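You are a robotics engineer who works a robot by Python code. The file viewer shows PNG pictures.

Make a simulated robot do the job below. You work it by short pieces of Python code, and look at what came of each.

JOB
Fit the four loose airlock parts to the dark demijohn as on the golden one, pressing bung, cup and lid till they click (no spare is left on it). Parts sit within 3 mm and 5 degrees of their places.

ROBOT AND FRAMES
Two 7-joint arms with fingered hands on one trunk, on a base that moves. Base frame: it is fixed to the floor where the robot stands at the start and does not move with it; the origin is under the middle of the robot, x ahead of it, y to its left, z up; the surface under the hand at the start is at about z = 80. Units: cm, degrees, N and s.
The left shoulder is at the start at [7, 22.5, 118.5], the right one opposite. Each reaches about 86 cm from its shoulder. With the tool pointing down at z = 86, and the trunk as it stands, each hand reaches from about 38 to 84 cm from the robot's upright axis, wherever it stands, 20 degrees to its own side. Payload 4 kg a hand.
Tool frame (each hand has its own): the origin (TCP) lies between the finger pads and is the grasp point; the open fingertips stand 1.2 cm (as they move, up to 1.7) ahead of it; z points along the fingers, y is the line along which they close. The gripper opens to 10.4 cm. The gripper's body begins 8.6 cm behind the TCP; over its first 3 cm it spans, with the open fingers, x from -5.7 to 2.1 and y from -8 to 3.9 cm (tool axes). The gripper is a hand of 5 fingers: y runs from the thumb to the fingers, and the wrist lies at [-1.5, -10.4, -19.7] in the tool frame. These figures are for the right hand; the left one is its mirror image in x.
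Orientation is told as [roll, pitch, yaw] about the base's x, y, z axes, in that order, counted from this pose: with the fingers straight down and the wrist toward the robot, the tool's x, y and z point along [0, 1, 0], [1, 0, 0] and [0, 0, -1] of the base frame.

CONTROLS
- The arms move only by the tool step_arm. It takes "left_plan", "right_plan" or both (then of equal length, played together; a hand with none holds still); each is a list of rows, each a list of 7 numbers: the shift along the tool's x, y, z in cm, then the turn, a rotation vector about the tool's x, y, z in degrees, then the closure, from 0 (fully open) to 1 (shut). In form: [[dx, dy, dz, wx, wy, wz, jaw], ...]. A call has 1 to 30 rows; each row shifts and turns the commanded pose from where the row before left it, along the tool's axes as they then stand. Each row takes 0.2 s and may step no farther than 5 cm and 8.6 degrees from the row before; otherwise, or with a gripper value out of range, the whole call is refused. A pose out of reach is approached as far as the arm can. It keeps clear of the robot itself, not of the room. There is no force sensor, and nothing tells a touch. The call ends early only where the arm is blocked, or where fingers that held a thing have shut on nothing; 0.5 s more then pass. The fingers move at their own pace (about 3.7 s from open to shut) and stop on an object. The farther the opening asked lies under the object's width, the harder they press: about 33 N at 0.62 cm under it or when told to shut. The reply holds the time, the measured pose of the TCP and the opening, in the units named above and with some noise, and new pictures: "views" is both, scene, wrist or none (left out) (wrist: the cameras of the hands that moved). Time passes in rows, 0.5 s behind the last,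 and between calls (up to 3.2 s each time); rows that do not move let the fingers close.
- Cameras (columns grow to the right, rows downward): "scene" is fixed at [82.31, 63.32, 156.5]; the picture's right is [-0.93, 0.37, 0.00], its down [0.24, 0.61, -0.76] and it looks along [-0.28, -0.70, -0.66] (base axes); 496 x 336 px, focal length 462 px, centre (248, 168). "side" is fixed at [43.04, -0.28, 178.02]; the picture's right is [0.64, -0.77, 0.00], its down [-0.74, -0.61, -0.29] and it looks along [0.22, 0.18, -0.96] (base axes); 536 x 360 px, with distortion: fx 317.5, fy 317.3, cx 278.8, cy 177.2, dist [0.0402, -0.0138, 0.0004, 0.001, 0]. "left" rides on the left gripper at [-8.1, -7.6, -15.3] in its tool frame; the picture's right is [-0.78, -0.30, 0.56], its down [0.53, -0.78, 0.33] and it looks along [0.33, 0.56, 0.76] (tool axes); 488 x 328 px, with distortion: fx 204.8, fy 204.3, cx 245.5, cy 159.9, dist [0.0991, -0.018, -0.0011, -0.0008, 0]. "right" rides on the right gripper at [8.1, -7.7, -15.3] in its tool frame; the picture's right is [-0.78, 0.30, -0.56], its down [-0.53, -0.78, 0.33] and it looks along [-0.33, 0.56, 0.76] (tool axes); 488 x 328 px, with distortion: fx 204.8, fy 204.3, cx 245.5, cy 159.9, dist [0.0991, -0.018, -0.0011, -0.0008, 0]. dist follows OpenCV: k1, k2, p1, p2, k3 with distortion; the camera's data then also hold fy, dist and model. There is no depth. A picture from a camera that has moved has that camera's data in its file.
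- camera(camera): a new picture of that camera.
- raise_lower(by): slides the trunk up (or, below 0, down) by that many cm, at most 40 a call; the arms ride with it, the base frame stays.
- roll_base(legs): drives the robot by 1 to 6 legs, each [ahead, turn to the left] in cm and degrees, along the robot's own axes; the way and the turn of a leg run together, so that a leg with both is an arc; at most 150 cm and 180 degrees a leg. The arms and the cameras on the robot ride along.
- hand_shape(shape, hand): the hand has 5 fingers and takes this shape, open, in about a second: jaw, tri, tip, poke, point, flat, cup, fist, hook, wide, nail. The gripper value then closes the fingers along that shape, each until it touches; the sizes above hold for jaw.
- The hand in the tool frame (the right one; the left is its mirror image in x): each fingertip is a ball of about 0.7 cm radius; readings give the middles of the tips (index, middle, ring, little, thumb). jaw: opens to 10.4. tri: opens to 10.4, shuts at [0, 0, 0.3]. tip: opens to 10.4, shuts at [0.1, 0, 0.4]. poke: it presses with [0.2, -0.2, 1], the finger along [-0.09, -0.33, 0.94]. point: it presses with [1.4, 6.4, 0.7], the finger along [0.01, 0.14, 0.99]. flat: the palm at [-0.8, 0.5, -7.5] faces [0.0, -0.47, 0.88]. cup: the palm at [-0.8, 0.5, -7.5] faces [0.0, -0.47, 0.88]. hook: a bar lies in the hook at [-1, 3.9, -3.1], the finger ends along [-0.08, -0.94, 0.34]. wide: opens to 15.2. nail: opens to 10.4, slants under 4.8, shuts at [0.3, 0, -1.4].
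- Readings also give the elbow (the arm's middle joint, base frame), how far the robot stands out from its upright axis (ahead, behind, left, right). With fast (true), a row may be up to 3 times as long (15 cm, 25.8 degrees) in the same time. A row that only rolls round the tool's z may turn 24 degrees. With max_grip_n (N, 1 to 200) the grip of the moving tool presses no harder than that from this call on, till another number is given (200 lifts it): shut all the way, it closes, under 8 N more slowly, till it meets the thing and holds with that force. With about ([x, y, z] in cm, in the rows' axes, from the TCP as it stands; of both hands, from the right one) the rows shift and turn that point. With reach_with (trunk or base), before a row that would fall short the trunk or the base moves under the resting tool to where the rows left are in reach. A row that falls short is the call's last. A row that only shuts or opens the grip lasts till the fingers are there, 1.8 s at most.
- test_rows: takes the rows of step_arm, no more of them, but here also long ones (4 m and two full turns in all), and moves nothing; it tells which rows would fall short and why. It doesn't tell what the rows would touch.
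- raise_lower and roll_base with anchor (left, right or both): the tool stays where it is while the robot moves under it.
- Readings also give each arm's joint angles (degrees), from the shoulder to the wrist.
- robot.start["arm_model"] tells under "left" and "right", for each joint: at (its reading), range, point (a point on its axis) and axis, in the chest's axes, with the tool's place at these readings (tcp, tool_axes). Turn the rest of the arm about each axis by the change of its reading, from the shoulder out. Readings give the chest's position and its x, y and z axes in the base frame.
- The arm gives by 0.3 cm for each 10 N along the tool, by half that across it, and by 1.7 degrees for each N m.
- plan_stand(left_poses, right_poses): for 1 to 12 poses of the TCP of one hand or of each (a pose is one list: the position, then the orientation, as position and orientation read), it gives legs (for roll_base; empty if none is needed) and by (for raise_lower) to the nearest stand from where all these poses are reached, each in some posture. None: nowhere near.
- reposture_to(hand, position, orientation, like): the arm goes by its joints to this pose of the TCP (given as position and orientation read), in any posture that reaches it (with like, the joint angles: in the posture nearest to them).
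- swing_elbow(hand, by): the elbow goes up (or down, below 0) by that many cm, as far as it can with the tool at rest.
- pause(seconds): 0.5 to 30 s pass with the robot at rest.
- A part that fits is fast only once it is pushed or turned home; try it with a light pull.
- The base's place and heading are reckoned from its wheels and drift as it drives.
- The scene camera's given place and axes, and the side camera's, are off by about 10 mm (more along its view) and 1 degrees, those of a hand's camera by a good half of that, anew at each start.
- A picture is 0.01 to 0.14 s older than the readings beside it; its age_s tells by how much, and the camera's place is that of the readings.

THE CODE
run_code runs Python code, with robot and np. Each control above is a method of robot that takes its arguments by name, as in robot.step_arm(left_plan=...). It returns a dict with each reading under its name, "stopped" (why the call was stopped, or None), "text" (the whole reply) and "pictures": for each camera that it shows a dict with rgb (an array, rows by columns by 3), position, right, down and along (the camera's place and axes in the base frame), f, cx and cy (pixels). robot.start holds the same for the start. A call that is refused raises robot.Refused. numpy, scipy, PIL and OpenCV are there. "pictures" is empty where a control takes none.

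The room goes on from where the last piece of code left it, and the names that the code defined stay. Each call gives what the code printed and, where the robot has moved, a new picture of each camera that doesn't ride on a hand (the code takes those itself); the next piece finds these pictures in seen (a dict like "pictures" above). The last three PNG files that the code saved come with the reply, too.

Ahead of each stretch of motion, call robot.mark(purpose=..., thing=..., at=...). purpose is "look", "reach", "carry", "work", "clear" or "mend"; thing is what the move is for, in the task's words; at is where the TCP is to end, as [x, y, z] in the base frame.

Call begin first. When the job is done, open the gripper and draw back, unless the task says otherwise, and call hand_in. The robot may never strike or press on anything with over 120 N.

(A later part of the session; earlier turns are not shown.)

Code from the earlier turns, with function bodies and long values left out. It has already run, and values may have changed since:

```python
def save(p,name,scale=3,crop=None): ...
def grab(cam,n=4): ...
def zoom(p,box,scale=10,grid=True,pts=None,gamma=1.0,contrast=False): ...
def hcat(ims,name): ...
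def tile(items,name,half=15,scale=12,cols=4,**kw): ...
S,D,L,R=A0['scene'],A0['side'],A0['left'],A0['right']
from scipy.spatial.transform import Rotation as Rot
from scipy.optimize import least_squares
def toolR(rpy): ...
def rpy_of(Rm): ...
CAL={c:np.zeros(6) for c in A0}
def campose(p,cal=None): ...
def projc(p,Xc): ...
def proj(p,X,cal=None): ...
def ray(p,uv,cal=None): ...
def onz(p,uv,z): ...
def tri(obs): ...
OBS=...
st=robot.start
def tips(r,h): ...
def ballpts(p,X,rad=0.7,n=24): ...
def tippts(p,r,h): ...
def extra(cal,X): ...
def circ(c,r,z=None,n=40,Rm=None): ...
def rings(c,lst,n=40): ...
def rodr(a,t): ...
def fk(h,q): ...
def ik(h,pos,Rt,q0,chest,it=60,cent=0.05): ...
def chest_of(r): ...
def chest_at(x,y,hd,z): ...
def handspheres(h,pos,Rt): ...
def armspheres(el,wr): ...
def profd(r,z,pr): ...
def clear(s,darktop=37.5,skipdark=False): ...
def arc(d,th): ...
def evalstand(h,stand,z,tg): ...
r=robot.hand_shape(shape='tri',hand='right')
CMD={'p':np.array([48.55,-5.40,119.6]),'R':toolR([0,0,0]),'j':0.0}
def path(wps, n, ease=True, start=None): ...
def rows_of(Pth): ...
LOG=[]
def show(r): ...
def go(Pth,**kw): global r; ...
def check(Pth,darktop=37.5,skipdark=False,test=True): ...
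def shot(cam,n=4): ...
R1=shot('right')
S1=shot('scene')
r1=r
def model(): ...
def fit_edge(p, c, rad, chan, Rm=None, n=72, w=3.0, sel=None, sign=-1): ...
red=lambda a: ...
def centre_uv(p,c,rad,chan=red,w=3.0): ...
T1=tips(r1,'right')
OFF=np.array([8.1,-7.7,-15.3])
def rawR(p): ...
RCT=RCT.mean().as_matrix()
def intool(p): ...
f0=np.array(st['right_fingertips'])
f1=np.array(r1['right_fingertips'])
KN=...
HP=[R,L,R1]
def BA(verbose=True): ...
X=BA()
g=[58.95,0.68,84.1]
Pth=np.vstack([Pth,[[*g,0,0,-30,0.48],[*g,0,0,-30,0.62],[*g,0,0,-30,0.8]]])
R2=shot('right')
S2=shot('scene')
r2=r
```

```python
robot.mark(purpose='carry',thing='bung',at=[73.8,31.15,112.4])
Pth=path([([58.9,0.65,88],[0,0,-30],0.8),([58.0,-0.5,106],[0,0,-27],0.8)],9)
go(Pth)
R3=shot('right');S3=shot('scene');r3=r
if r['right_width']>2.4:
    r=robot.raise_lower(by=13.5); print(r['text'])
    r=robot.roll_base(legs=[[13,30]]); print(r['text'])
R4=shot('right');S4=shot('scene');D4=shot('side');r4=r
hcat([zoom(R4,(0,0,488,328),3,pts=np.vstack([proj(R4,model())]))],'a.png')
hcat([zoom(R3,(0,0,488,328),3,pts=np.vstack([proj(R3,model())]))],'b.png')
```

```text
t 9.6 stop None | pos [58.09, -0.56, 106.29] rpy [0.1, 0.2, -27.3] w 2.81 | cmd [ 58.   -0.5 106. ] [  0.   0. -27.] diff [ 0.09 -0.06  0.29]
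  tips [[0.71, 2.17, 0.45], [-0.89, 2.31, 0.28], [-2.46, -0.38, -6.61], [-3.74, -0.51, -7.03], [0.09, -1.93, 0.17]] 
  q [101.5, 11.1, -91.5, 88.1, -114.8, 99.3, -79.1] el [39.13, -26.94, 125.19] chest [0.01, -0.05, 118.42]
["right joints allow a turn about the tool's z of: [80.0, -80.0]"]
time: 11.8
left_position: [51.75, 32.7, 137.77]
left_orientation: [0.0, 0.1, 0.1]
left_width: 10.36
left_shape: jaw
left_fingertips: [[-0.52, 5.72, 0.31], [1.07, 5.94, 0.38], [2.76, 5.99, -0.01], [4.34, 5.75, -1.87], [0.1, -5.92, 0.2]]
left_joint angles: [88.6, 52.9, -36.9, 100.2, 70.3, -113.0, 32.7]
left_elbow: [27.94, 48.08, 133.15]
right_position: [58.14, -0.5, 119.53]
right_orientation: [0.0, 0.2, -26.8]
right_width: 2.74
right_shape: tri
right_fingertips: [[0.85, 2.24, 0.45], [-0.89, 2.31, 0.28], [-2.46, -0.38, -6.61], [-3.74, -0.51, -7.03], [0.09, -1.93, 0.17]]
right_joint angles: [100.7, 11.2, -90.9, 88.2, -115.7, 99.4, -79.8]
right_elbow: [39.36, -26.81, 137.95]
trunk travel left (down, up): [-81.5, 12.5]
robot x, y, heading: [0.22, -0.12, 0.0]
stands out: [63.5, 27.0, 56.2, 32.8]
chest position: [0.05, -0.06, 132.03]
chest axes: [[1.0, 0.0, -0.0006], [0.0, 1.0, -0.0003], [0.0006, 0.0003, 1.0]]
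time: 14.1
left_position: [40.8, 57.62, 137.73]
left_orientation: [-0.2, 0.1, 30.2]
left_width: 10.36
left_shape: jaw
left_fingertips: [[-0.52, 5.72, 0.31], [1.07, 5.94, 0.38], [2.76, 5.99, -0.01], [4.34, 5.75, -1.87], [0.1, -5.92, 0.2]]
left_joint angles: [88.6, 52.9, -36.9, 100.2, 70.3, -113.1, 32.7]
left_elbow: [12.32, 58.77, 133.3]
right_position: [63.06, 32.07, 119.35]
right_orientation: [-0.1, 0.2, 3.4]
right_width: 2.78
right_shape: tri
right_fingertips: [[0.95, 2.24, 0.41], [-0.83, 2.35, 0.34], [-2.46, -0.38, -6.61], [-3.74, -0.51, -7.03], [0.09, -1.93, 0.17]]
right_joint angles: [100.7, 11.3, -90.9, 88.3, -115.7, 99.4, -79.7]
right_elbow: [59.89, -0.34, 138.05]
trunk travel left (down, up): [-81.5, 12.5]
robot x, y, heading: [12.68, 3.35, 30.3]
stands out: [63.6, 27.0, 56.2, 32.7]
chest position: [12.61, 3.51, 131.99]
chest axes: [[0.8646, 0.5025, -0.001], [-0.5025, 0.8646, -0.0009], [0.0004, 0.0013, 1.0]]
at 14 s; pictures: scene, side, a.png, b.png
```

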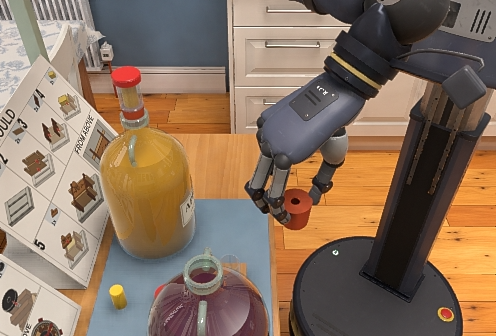

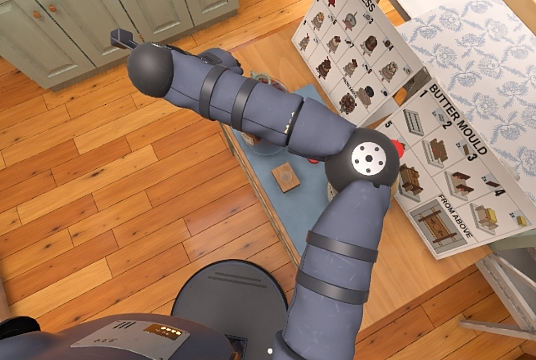

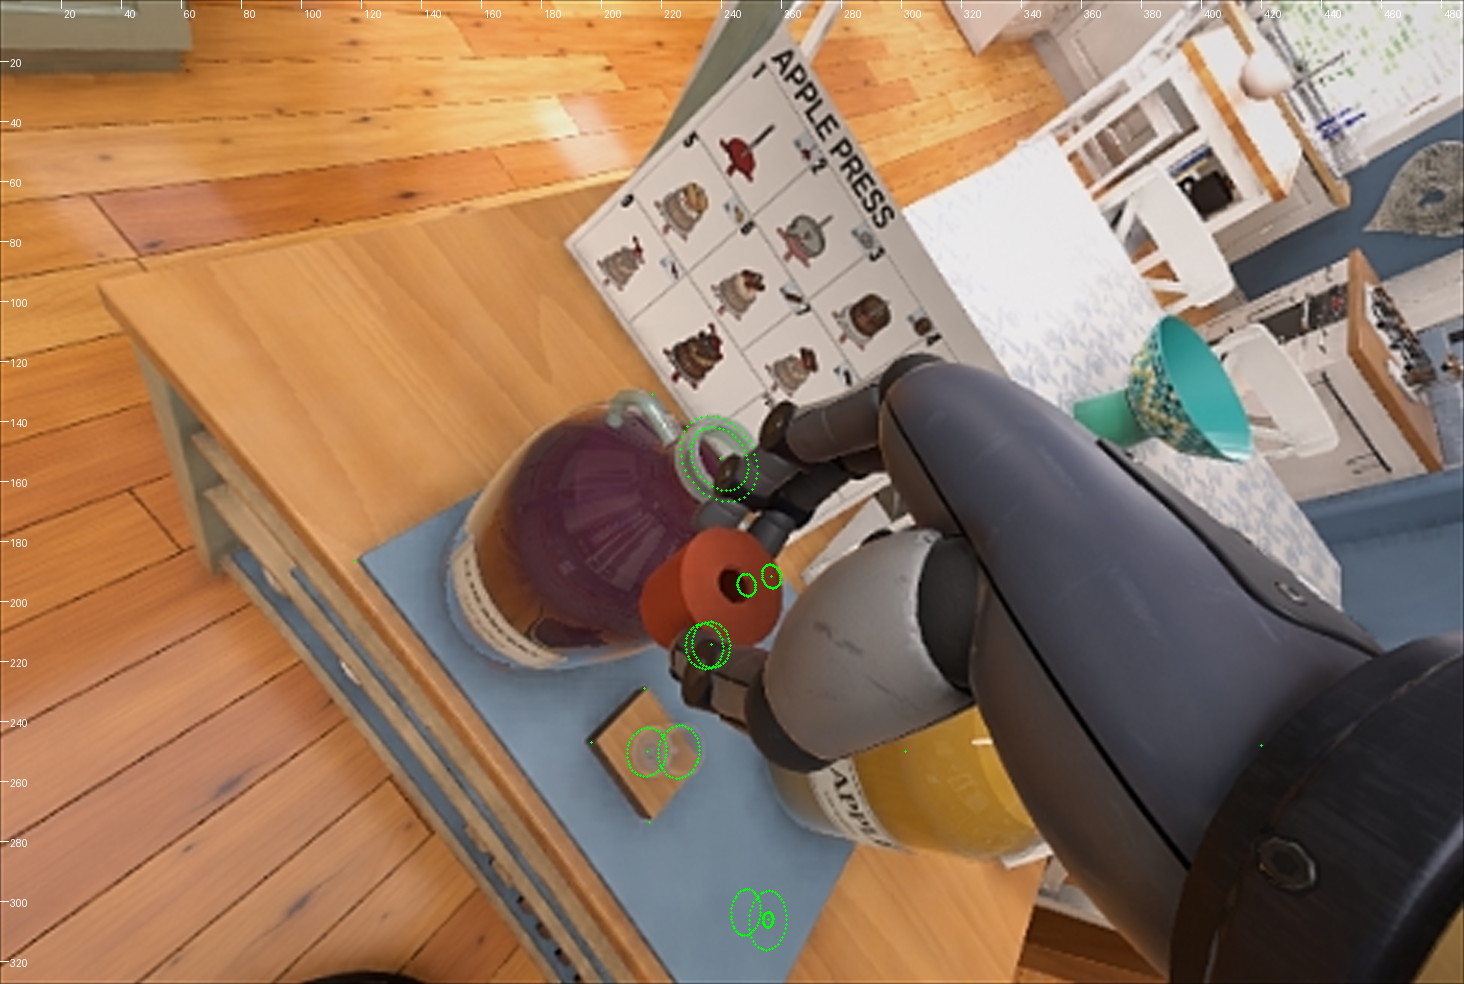

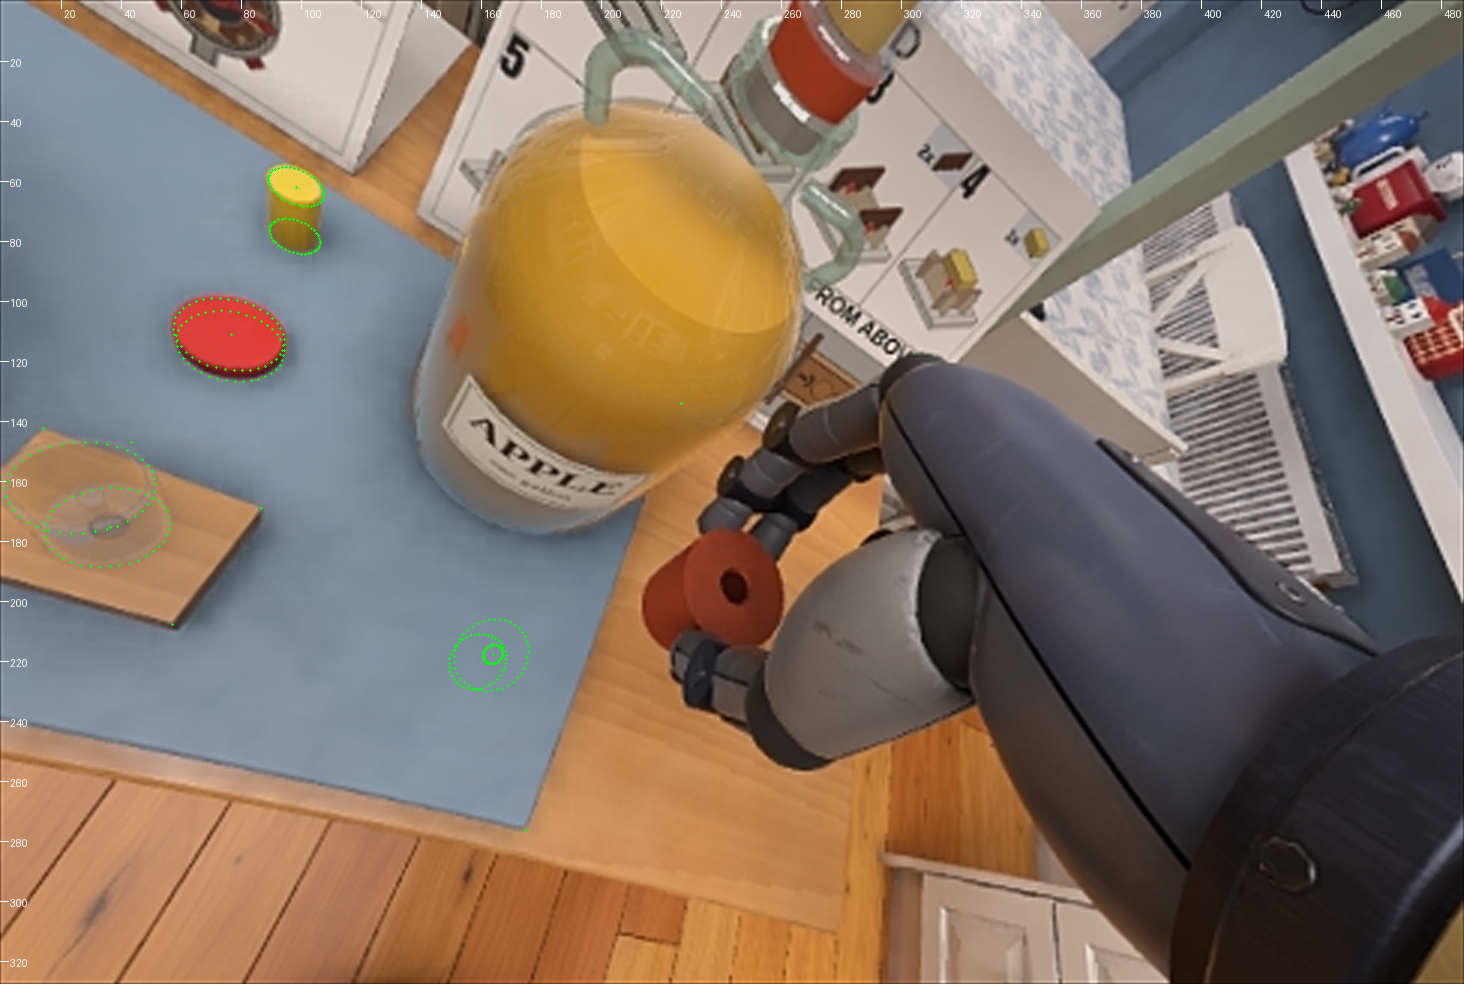

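```python
CMD.update(p=np.array([63.0,32.13,119.47]),R=toolR([0,0.1,3.25]))
from scipy.ndimage import map_coordinates
def tiltR(a,b): return Rot.from_rotvec(np.radians([a,b,0])).as_matrix()
def part_pts(x,ringlist,n=48):
    Rm=tiltR(x[3],x[4]); return np.vstack([circ(np.array(x[:3])+Rm@[0,0,dz],rad,n=n,Rm=Rm) for rad,dz in ringlist])
BUNG=[(1.9,0),(0.5,0),(1.55,-3.15)]
def darkc(p,uv,half=8):
    u,v=int(round(uv[0])),int(round(uv[1]));a=p['rgb'][v-half:v+half+1,u-half:u+half+1,0];hi=np.percentile(a,60);lo=np.percentile(a,5)
    w=np.clip((hi-a)/(hi-lo)*2-0.5,0,1);yy,xx=np.mgrid[v-half:v+half+1,u-half:u+half+1];return np.array([(w*xx).sum(),(w*yy).sum()])/w.sum()
hR=darkc(R4,(244,194));hS=darkc(S4,(296,201),6);print(hR,hS,darkc(R2,(244,195)),darkc(R3,(244,195)))
b=tri([(R4,hR),(S4,hS)]);print(b,proj(R4,b)-hR,proj(S4,b)-hS,CMD['R'].T@(b-CMD['p']))
tile([(R4,238,196,proj(R4,part_pts([*b,0,0],BUNG))),(S4,296,208,np.vstack([proj(S4,part_pts([*b,0,0],BUNG)),tippts(S4,r,'right')])),(R4,238,152,proj(R4,model()))],'a.png',half=30,scale=10)
tile([(R4,*proj(R4,X[k]),proj(R4,X[k][None])) for k in('m2','b1','b2','b4')]+[(R3,*proj(R3,X[k]),proj(R3,X[k][None])) for k in('m1','b2','b3','b4','bell','hole')],'b.png',half=12,scale=14)
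```

```text
[244.1  194.88] [294.78 200.82] [244.11 195.55] [244.42 195.4 ]
[ 63.27  32.31 119.69] [-1.97 -0.18] [-0.91 -1.38] [ 0.16  0.28 -0.22]
at 14 s; pictures: a.png, b.png
```

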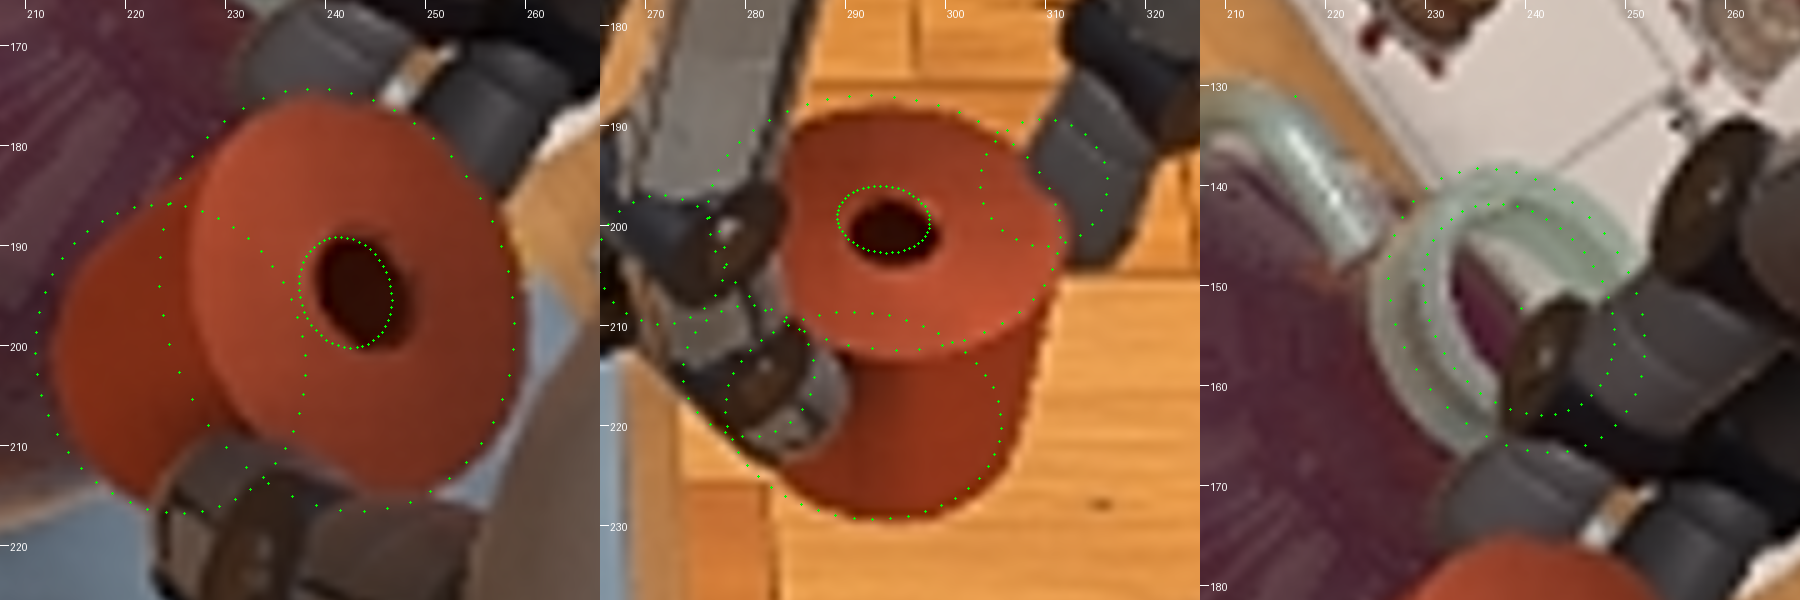

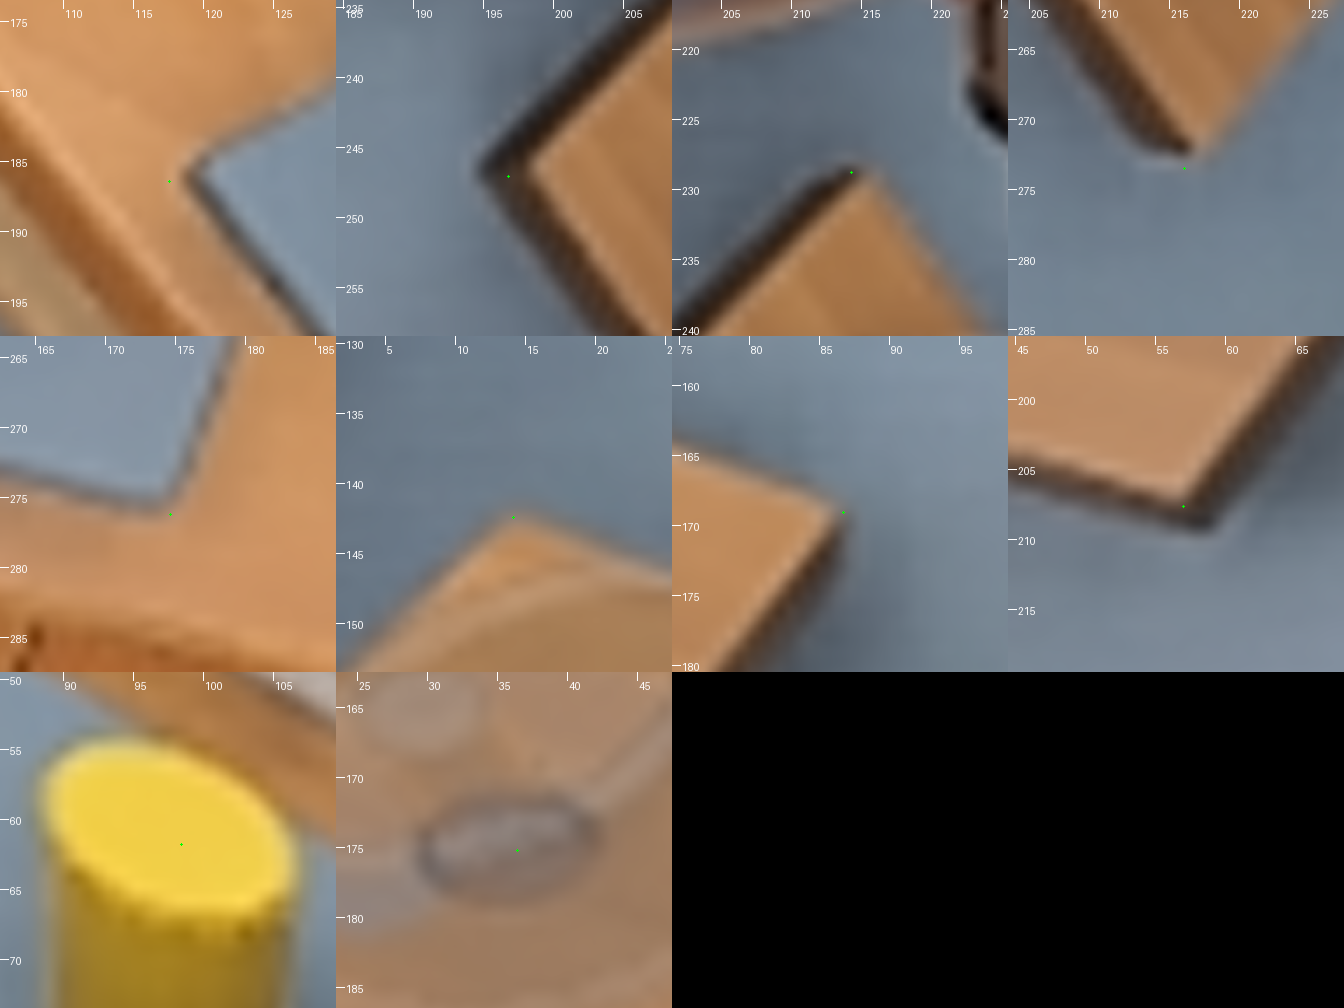

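```python
DR=np.zeros(4)  # drift x,y,z,yaw about the work place
C0=np.array([72,25,0.])
def drR(): return Rot.from_euler('z',DR[3],degrees=True).as_matrix()
def to_world(p): return drR()@(np.array(p)-C0)+C0+DR[:3]
def to_odo(p): return drR().T@(np.array(p)-C0-DR[:3])+C0
def settool(p,rr,cmd=None,moved=True):
    Rc=rawR(p)@RCT.T; Rs=[Rc,toolR(rr['right_orientation'])]+([cmd['R']] if cmd else []); Rm=Rot.from_matrix(Rs).mean().as_matrix()
    ps=[np.array(p['position'])-Rm@OFF,np.array(rr['right_position'])]+([cmd['p']] if cmd else [])
    p.update(tp=np.mean(ps,0),tR=Rm,moved=moved,adj=np.zeros(6))
def toolpose(p):
    pos,Rm=p['tp'],p['tR']
    if p['moved']: pos=to_world(pos);Rm=drR()@Rm
    return pos+p['adj'][:3],Rot.from_rotvec(np.radians(p['adj'][3:])).as_matrix()@Rm
def campose(p,cal=None):
    d=(cal or CAL)[p['cam']]
    if 'tp' in p:
        tp,tR=toolpose(p);pos=tp+tR@OFF;Rc=tR@RCT
    else:
        if '_R' not in p: p['_R']=rawR(p)
        pos=np.array(p['position'],float);Rc=p['_R']
        if 'adj' in p: pos=pos+p['adj'][:3];Rc=Rot.from_rotvec(np.radians(p['adj'][3:])).as_matrix()@Rc
    return pos+Rc@d[:3],Rc@Rot.from_rotvec(np.radians(d[3:6])).as_matrix()
def intool(p):
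    q=dict(p);q.update(tp=np.zeros(3),tR=np.eye(3),moved=False,adj=np.zeros(6));return q
settool(R,st,dict(p=np.array([48.53,-5.45,119.62]),R=toolR([0,0,0])),False);settool(R1,r1,LOG[0][0],False);settool(R2,r2,LOG[1][0],False);settool(R3,r3,LOG[2][0],False);settool(R4,r4,CMD,True)
HP=[R,L,R1,R2,R3,R4]
for k,uv in dict(m2=(119.3,186.0),b1=(197.9,246.5),b2=(215.4,228.3),b4=(217.4,272.9)).items(): OBS[k].append((R4,uv))
for k,uv in dict(m1=(174.5,275.5),b2=(14.1,141.9),b3=(86.8,168.8),b4=(56.9,207.1),bell=(97.9,61.0)).items(): OBS[k].append((R3,uv))
# things that ride in the hand: (name, [(camera picture, hand picture of that moment, pixel)])
HELD={'bung':[(R4,R4,hR),(S4,R4,hS)],'bung2':[(R2,R2,darkc(R2,(244,195))),(S2,R2,darkc(S2,(232,209),4))]}
print(proj(S3,[58,-0.5,106.4]));u3=darkc(S3,proj(S3,[58,-0.5,106.4]),5);print(u3)
HELD['bung2']+=[(R3,R3,darkc(R3,(244,195))),(S3,R3,u3)]
TIPO=[(S1,R1,f1[0],(211.5,189.3),0.6),(S1,R1,f1[1],(213.0,183.2),0.6),(S1,R1,f1[4],(253.2,189.6),0.7)]
KN=[k for k in KN if k[0] is not S1]
def BA(verbose=True):
    global H
    cams=list(CAL);keys=list(OBS);nk=24+3*len(keys);nh=nk+6*len(HP);hk=list(HELD)
    x0=np.concatenate([CAL[c] for c in cams]+[tri(OBS[k]) for k in keys]+[p.get('adj',np.zeros(6)) for p in HP]+[DR]+[np.zeros(3) for k in hk])
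    def un(x): return {c:x[6*i:6*i+6] for i,c in enumerate(cams)},{k:x[24+3*i:27+3*i] for i,k in enumerate(keys)},{k:x[nh+4+3*i:nh+7+3*i] for i,k in enumerate(hk)}
    def f(x):
        cal,X,H=un(x);r=[];DR[:]=x[nh:nh+4];r+=list(DR/[.5,.5,.07,.5])
        for i,p in enumerate(HP):
            p['adj']=x[nk+6*i:nk+6*i+6].copy(); r+=list(p['adj']/[.07,.07,.07,.1,.1,.1])
        cp={}
        def pj(p,Y):
            if id(p) not in cp: cp[id(p)]=campose(p,cal)
            pos,Rc=cp[id(p)];return projc(p,(Y-pos)@Rc)
        for c in cams:
            s=np.array([.7,.7,1.2,.7,.7,.7]) if c in('scene','side') else np.array([.4,.4,.6,.4,.4,.4])
            r+=list(cal[c]/s)
        for k in keys:
            for p,uv in OBS[k]: r+=list((pj(p,X[k])-uv)/0.35)
        r+=[(X[a][2]-X[b][2])/0.03 for a,b in [('m1','m2'),('m1','m3'),('m1','m4'),('b1','b2'),('b1','b3'),('b1','b4')]]
        for k in hk:
            for p,hp,uv in HELD[k]:
                tp,tR=toolpose(hp);r+=list((pj(p,tp+tR@H[k])-uv)/0.35)
        r+=list((H['bung']-H['bung2'])/0.04)
        for p,hp,t,uv,s in TIPO:
            tp,tR=toolpose(hp);r+=list((pj(p,tp+tR@t)-uv)/s)
        for p,Xk,uv,s in KN: r+=list((pj(p,Xk)-uv)/(1.5*s))
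        return np.array(r)
    s=least_squares(f,x0,loss='soft_l1',f_scale=2); f(s.x);cal,X,H=un(s.x); CAL.update(cal)
    sd=np.sqrt(np.diag(np.linalg.inv(s.jac.T@s.jac))); sc,sx,sh=un(sd)
    if verbose:
        for c in cams: print(c,cal[c],sc[c])
        for k in keys: print(k,X[k],sx[k],[list(np.round(proj(p,X[k])-uv,1).tolist()) for p,uv in OBS[k]])
        print(np.array([p['adj'] for p in HP]));print([np.round(proj(p,Xk)-uv,1).tolist() for p,Xk,uv,s_ in KN])
    print('drift',DR,sd[nh:nh+4],'held',H,sh,'cost',s.cost,len(s.fun))
    return X
X=BA();zm=X['m1'][2]
```

```text
[233.19 120.34]
[232.6  120.15]
scene [ 0.79 -0.4   1.42 -1.35  0.35  0.01] [0.24 0.22 0.23 0.14 0.16 0.18]
side [-0.08 -0.02  0.32 -0.53 -0.26 -0.12] [0.25 0.23 0.19 0.16 0.18 0.17]
left [ 0.02  0.28  0.13  0.05 -0.06 -0.17] [0.14 0.15 0.18 0.22 0.2  0.17]
right [ 0.31 -0.08  0.09 -0.1   0.43  0.43] [0.07 0.08 0.11 0.16 0.15 0.17]
bung [59.05  0.56 84.36] [0.08 0.1  0.16] [[-0.0, -0.0], [-0.0, -0.0], [-0.1, -0.1], [0.3, 0.1], [-0.1, -0.2]]
bell [85.17 11.76 85.65] [0.12 0.11 0.17] [[0.1, 0.0], [0.1, -0.1], [-0.1, -0.1], [-0.2, -0.1], [0.1, 0.1]]
lid [76.86 13.65 82.49] [0.18 0.1  0.24] [[-0.2, 0.2], [0.2, -0.0], [-0.1, 0.1], [0.0, -0.0]]
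m1 [49.84 -2.44 81.21] [0.09 0.11 0.16] [[0.0, 0.1], [-0.1, 0.1], [0.0, -0.0], [0.0, -0.1], [-0.0, 0.1]]
m2 [68.27 43.11 81.21] [0.17 0.13 0.17] [[0.0, -0.2], [-0.1, 0.0], [-0.1, 0.0]]
m3 [98.11 31.13 81.21] [0.24 0.17 0.17] [[-0.1, -0.0], [0.1, -0.0]]
m4 [ 79.3  -14.65  81.21] [0.16 0.16 0.17] [[-0.0, 0.1], [0.0, -0.1]]
b1 [64.25 20.92 83.58] [0.11 0.09 0.15] [[-0.1, -0.1], [-0.3, 0.0], [0.1, -0.5], [0.1, 0.0]]
b2 [69.86 18.72 83.58] [0.11 0.09 0.15] [[0.1, -0.3], [0.1, -0.1], [0.3, 0.3], [-0.0, 0.1], [-0.0, -0.0]]
b3 [66.84 11.32 83.58] [0.1  0.09 0.15] [[0.2, -0.1], [-0.0, -0.0], [-0.1, 0.1], [0.1, 0.2], [-0.1, -0.2]]
b4 [61.28 13.55 83.58] [0.09 0.08 0.15] [[0.0, -0.1], [-0.0, 0.0], [-0.2, -0.2], [-0.1, 0.0], [0.0, 0.1], [-0.0, -0.0], [0.0, -0.0]]
hole [65.61 16.12 83.52] [0.12 0.09 0.25] [[0.2, 0.3], [0.2, 0.3], [0.0, 0.1], [-0.1, -0.1]]
neck [ 73.88  31.11 110.82] [0.13 0.09 0.13] [[-0.1, -0.0], [0.1, 0.2], [-0.2, 0.1]]
glid [ 74.93  -2.67 118.54] [0.11 0.11 0.11] [[0.0, 0.0], [-0.1, -0.0], [0.1, 0.0]]
[[ 0.02 -0.02  0.02 -0.   -0.05 -0.02]
 [-0.01  0.   -0.   -0.   -0.01  0.01]
 [ 0.05 -0.02  0.    0.   -0.01  0.06]
 [-0.03  0.03 -0.02 -0.   -0.   -0.  ]
 [-0.04  0.02  0.    0.01  0.02 -0.06]
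 [-0.    0.01 -0.02 -0.01  0.04  0.  ]]
[[1.6, 0.7], [1.0, 0.5], [1.1, 0.3], [-0.0, -0.2], [-0.2, -0.8], [-0.7, -0.1], [0.7, 0.1], [0.6, 0.4], [0.4, 0.1], [1.3, -0.7], [-0.4, -0.2], [-0.4, 0.1], [-0.0, -1.8], [0.5, -0.6], [0.5, 0.1], [0.3, -0.7]]
drift [-0.15  0.31 -0.02  0.01] [0.14 0.14 0.07 0.25] held {'bung': array([-0.14,  0.31, -0.21]), 'bung2': array([-0.15,  0.28, -0.22])} {'bung': array([0.11, 0.08, 0.15]), 'bung2': array([0.1 , 0.08, 0.15])} cost 18.475654378983833 237
at 14 s; pictures: none, as the robot has not moved
```

```python
N=X['neck'].copy()
def tcp_for(worldpt,inh,rpy): return to_odo(np.array(worldpt))-toolR(rpy)@inh
o=[0,0,0]
t=tcp_for(N+[0,0,4.15],H['bung'],o);print(t)
Pth=path([(t+[-2.5,0.2,2.2],[0,0,0.5],0.8),(t,o,0.8)],7)
go(Pth)
def shots(n=4):
    a=shot('right',n);settool(a,r,dict(CMD));return a,shot('scene',n)
R5,S5=shots()
tp,tR=toolpose(R5);b=tp+tR@H['bung'];print(b,b-N)
M=np.vstack([part_pts([*b,0,0],[(1.82,0),(0.48,0),(1.5,-3.15)]),rings(N,[(1.75,0),(2.35,0)])])
tile([(R5,225,200,proj(R5,M)),(S5,*proj(S5,N+[0,0,2]),proj(S5,M))],'a.png',half=42,scale=10)
```

```text
[ 73.72  30.94 114.77]
t 16.0 stop None | pos [73.6, 30.84, 114.57] rpy [0.0, 0.2, 0.2] w 2.78 | cmd [ 73.72  30.94 114.77] [0. 0. 0.] diff [-0.12 -0.1  -0.2 ]
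  tips [[0.9, 2.23, 0.42], [-0.83, 2.35, 0.34], [-2.46, -0.38, -6.61], [-3.74, -0.51, -7.03], [0.16, -1.89, 0.21]] 
  q [96.0, 14.3, -95.0, 73.8, -120.3, 88.1, -89.6] el [60.9, -1.47, 135.04] chest [12.51, 3.4, 132.02]
["right joints allow a turn about the tool's z of: [60.0, -70.0]"]
[ 73.82  31.09 114.85] [-0.06 -0.02  4.04]
at 16 s; pictures: scene, side, a.png
```

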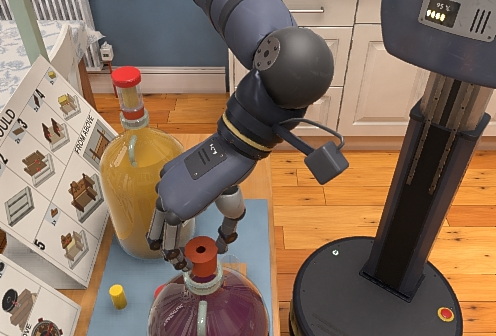

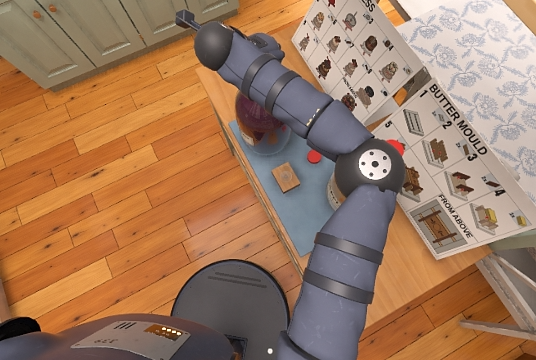

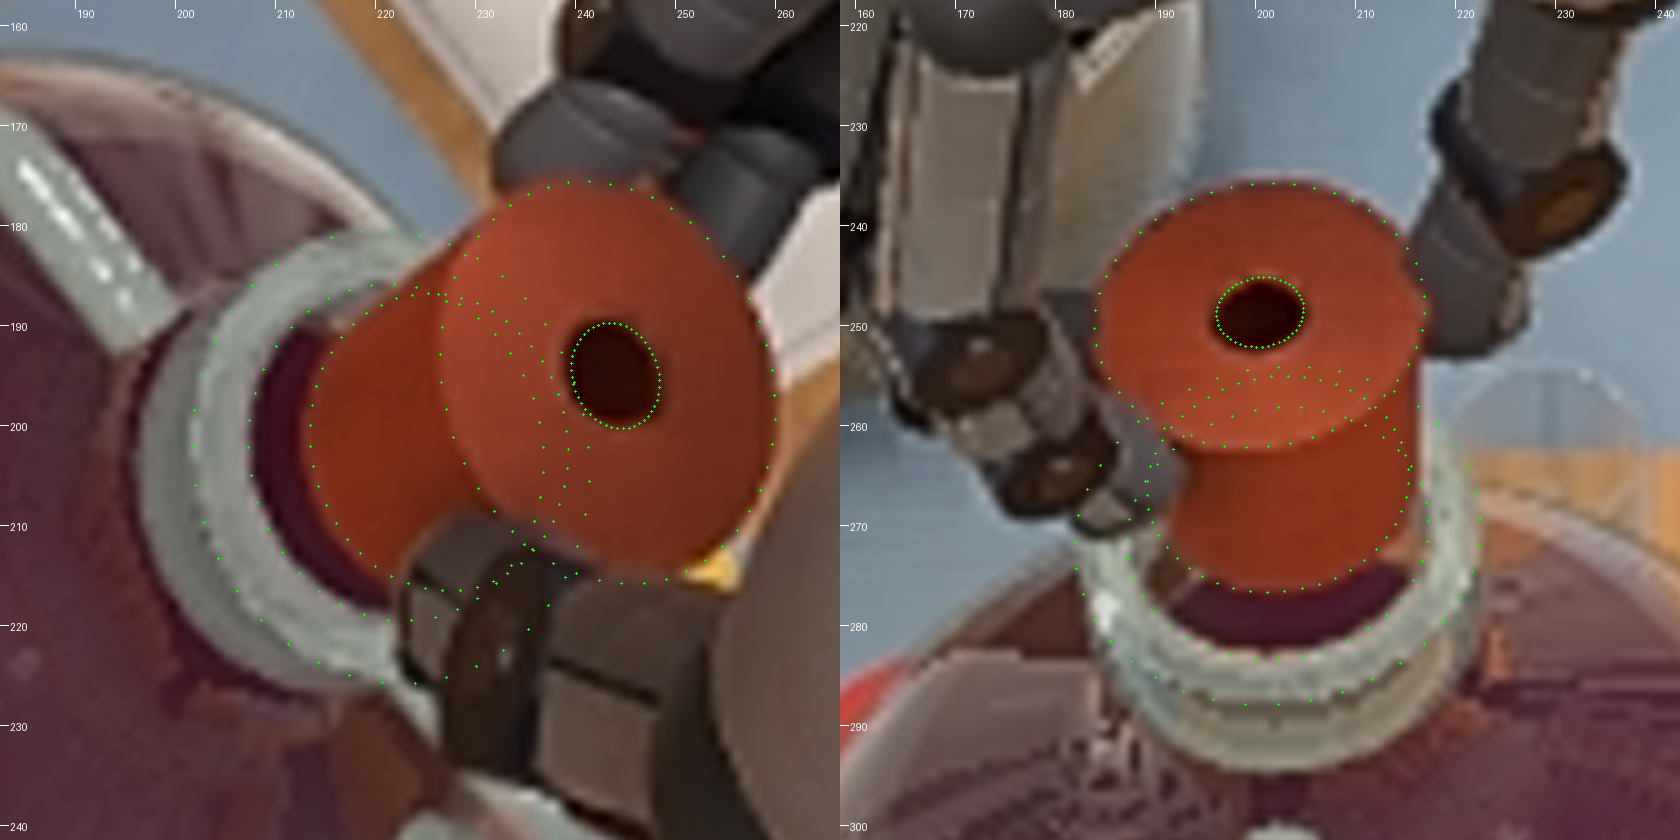

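```python
Gn=np.array([*X['glid'][:2],N[2]])
def gm(hb): return np.vstack([rings(Gn,[(1.75,0),(1.82,hb),(1.5,hb-3.15),(2.15,7.72),(2.15,6.6)],30)])
tile([(R3,274,28,proj(R3,gm(1.8))),(R,252,70,proj(R,gm(1.8))),(S,131,104,proj(S,gm(1.8)))],'a.png',half=28,scale=11)
```

```text
at 16 s; pictures: a.png
```

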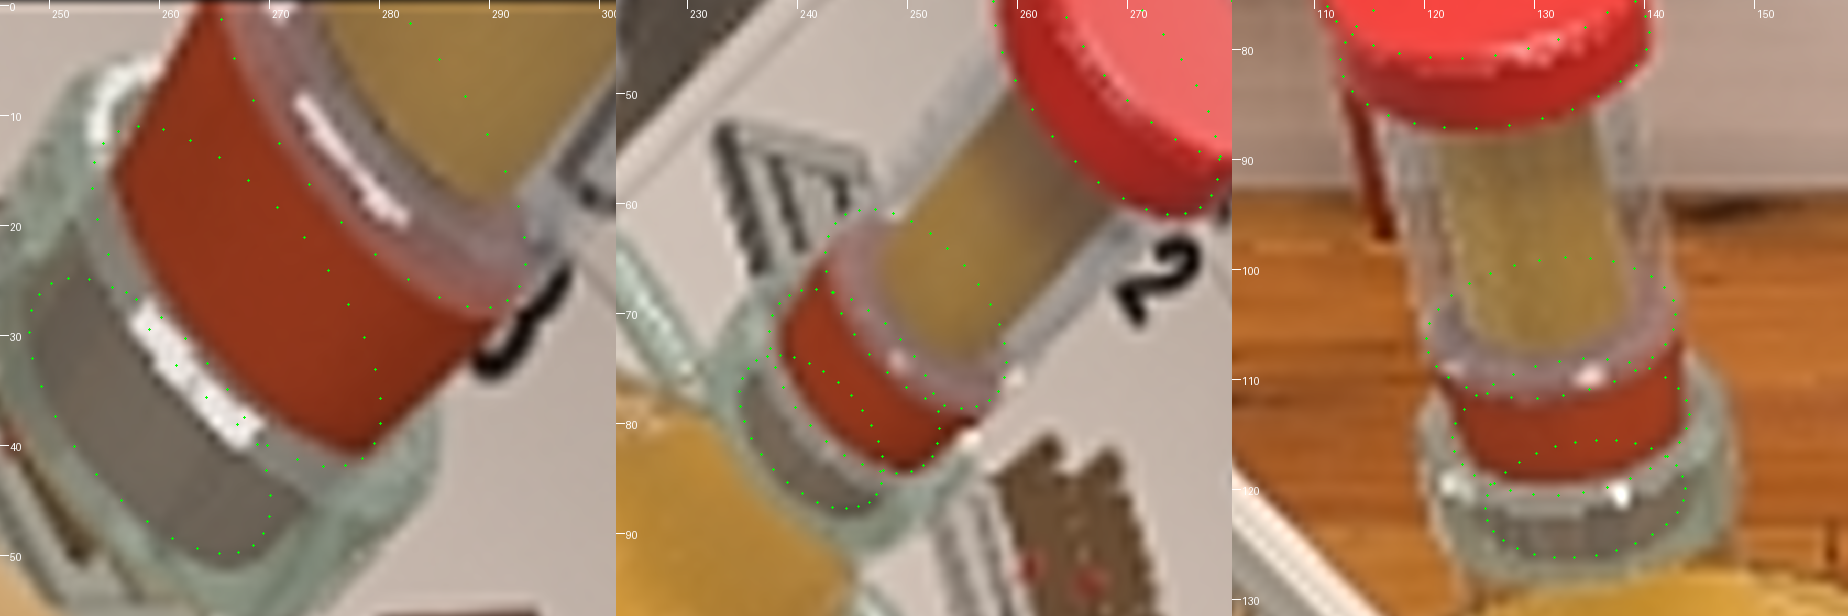

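```python
t=CMD['p']+[0.04,0.0,-2.35]
go(path([(t,o,0.8)],6))
def bungview(name='a.png'):
    a,s=shots();tp,tR=toolpose(a);b=tp+tR@H['bung']
    uS=darkc(s,proj(s,b),7);uR=darkc(a,proj(a,b));bt=tri([(a,uR),(s,uS)])
    print('by hand',b-N,'seen',bt-N,uR,uS,'seat px',proj(s,N+[0,0,1.72]))
    M=np.vstack([part_pts([*(N+[0,0,1.72]),0,0],[(1.82,0),(0.48,0)]),rings(N,[(1.72,0),(2.35,0)])])
    tile([(a,232,200,proj(a,M)),(s,*proj(s,N+[0,0,2]),proj(s,M))],name,half=42,scale=10);return a,s
R6,S6=bungview()
```

```text
t 17.4 stop None | pos [73.73, 30.82, 112.49] rpy [0.1, 0.1, 0.2] w 2.78 | cmd [ 73.76  30.94 112.42] [0. 0. 0.] diff [-0.03 -0.12  0.07]
  tips [[0.9, 2.23, 0.42], [-0.83, 2.35, 0.34], [-2.46, -0.38, -6.61], [-3.74, -0.51, -7.03], [0.16, -1.89, 0.21]] 
  q [94.0, 14.2, -96.1, 73.8, -121.8, 86.4, -88.3] el [61.16, -1.77, 134.25] chest [12.52, 3.38, 132.02]
["right joints allow a turn about the tool's z of: [60.0, -70.0]"]
by hand [ 0.02 -0.04  1.82] seen [0.04 0.   1.75] [243.72 194.78] [201.12 261.81] seat px [201.4  261.65]
at 17 s; pictures: scene, side, a.png
```

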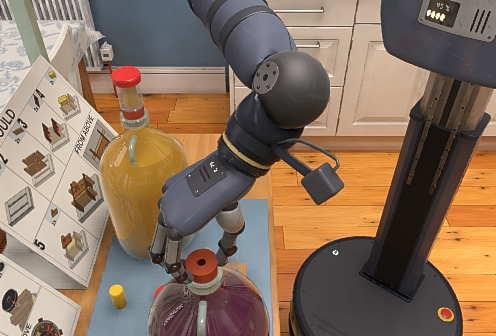

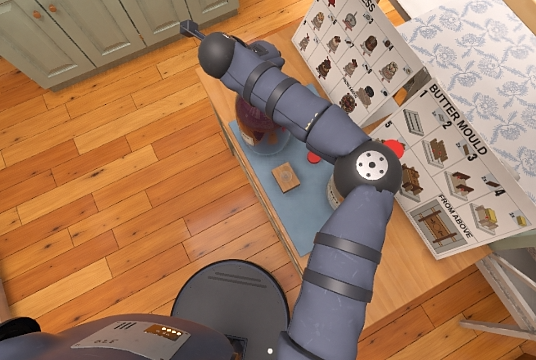

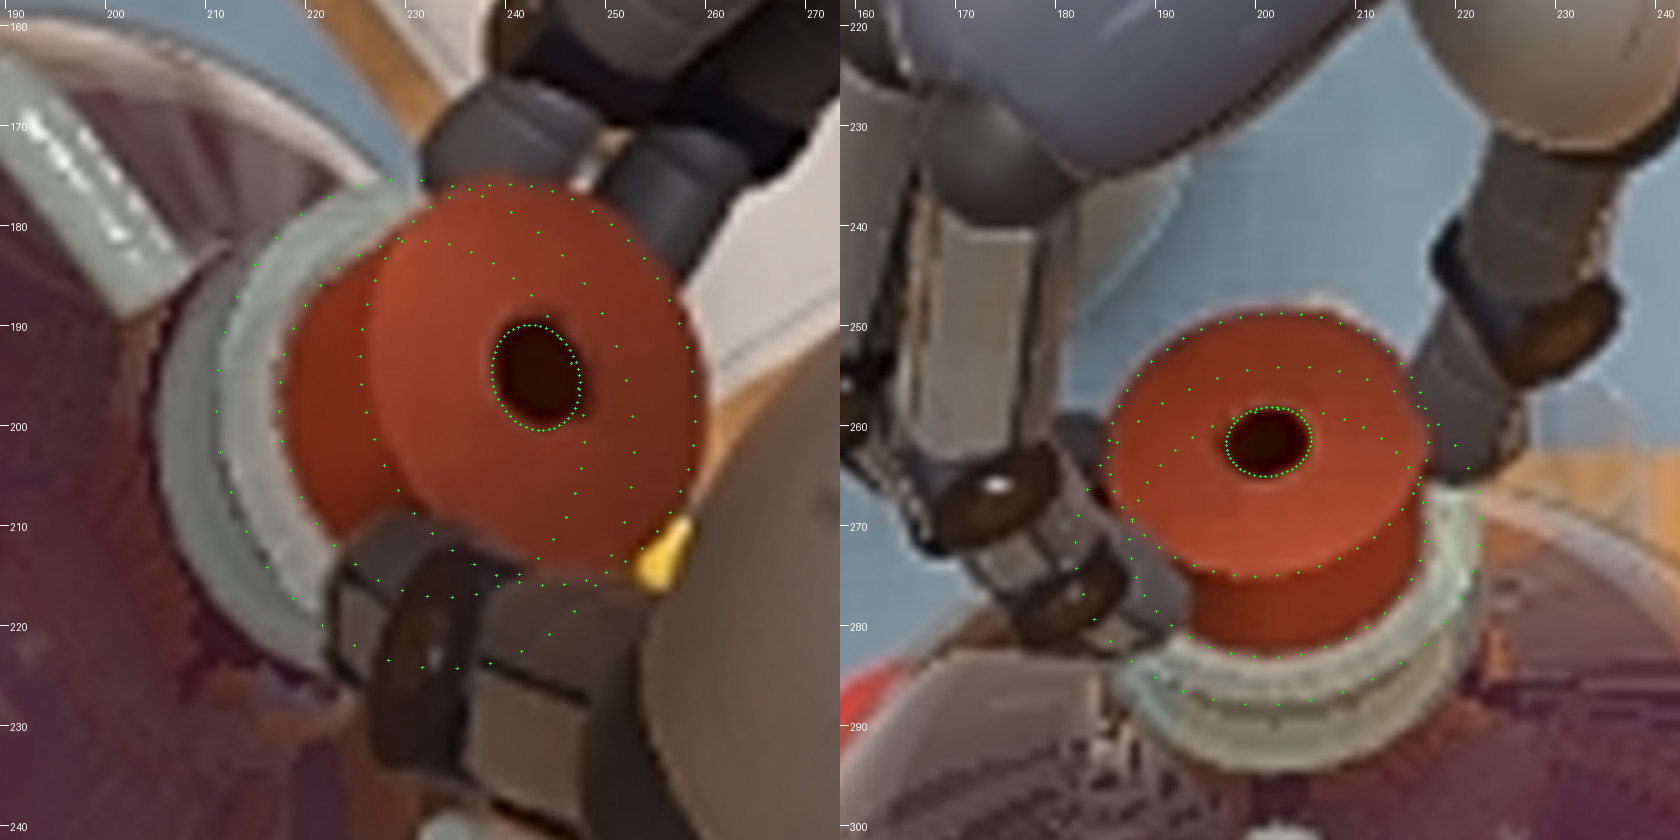

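```python
seat=CMD['p'].copy()
robot.mark(purpose='work',thing='bung',at=list(map(float,seat)))
t=seat+[0,0,-0.8]
go(np.vstack([path([(t,o,0.8)],4),[[*t,*o,0.8]]]),max_grip_n=35)
R7,S7=bungview()
```

```text
t 18.5 stop None | pos [73.84, 30.84, 112.31] rpy [0.3, -0.4, 0.1] w 2.67 | cmd [ 73.76  30.94 111.62] [0. 0. 0.] diff [ 0.08 -0.1   0.69]
  tips [[0.9, 2.23, 0.42], [-0.83, 2.35, 0.34], [-2.46, -0.38, -6.61], [-3.74, -0.51, -7.03], [0.16, -1.89, 0.21]] 
  q [93.8, 14.2, -96.3, 73.9, -122.4, 86.0, -87.8] el [60.91, -1.41, 134.22] chest [12.37, 3.36, 132.0]
["right joints allow a turn about the tool's z of: [60.0, -70.0]"]
by hand [ 0.02 -0.06  1.43] seen [-0.   -0.04  1.5 ] [243.82 194.96] [201.22 262.24] seat px [201.4  261.65]
at 19 s; pictures: scene, side, a.png
```

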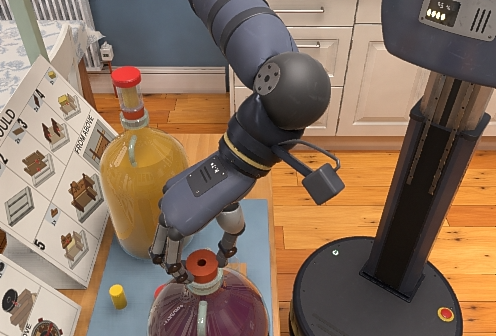

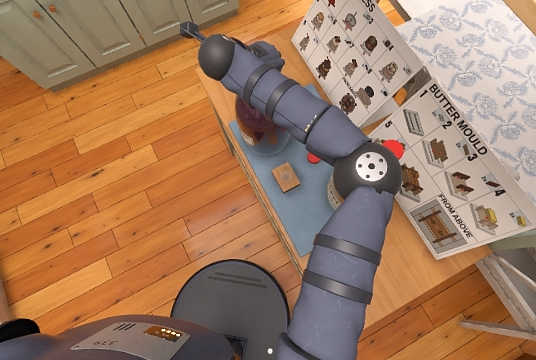

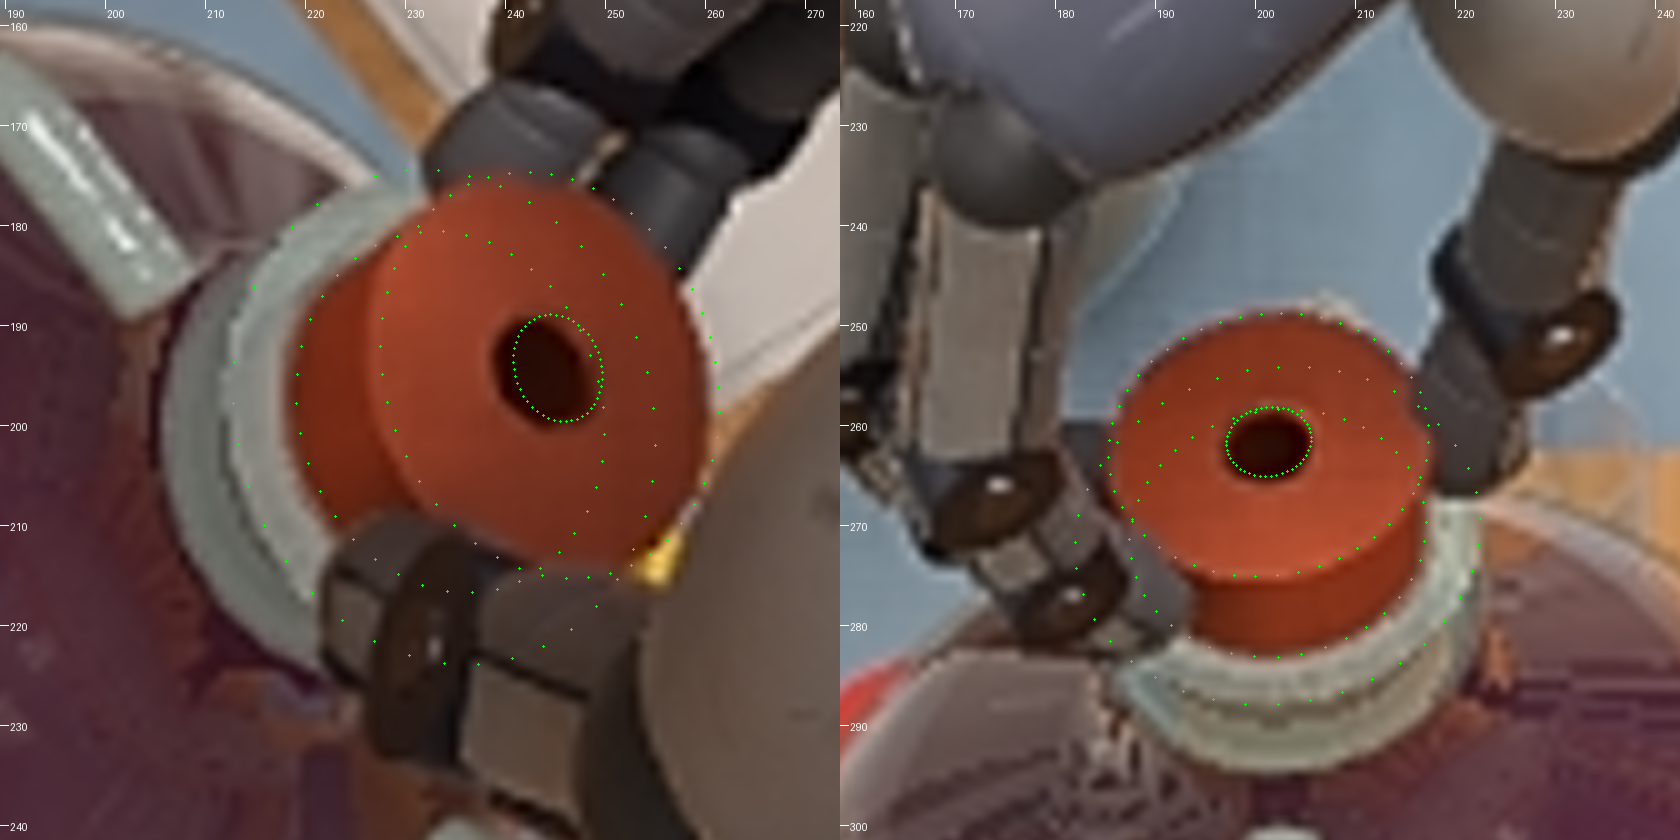

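```python
t=seat+[0,0,0.25]
go(path([(t,o,0.8)],4))
R8,S8=bungview()
```

```text
t 19.8 stop None | pos [73.65, 30.73, 112.82] rpy [-0.1, 0.2, 0.2] w 2.68 | cmd [ 73.76  30.94 112.67] [0. 0. 0.] diff [-0.11 -0.21  0.15]
  tips [[0.9, 2.23, 0.42], [-0.89, 2.33, 0.33], [-2.46, -0.38, -6.61], [-3.74, -0.51, -7.03], [0.16, -1.89, 0.21]] 
  q [94.3, 14.1, -96.0, 73.7, -121.5, 86.5, -88.6] el [60.96, -1.62, 134.17] chest [12.49, 3.5, 131.95]
["right joints allow a turn about the tool's z of: [60.0, -70.0]"]
by hand [ 0.02 -0.06  2.06] seen [ 0.03 -0.01  2.03] [244.18 194.81] [201.15 260.44] seat px [201.4  261.65]
at 20 s; pictures: scene, side, a.png
```

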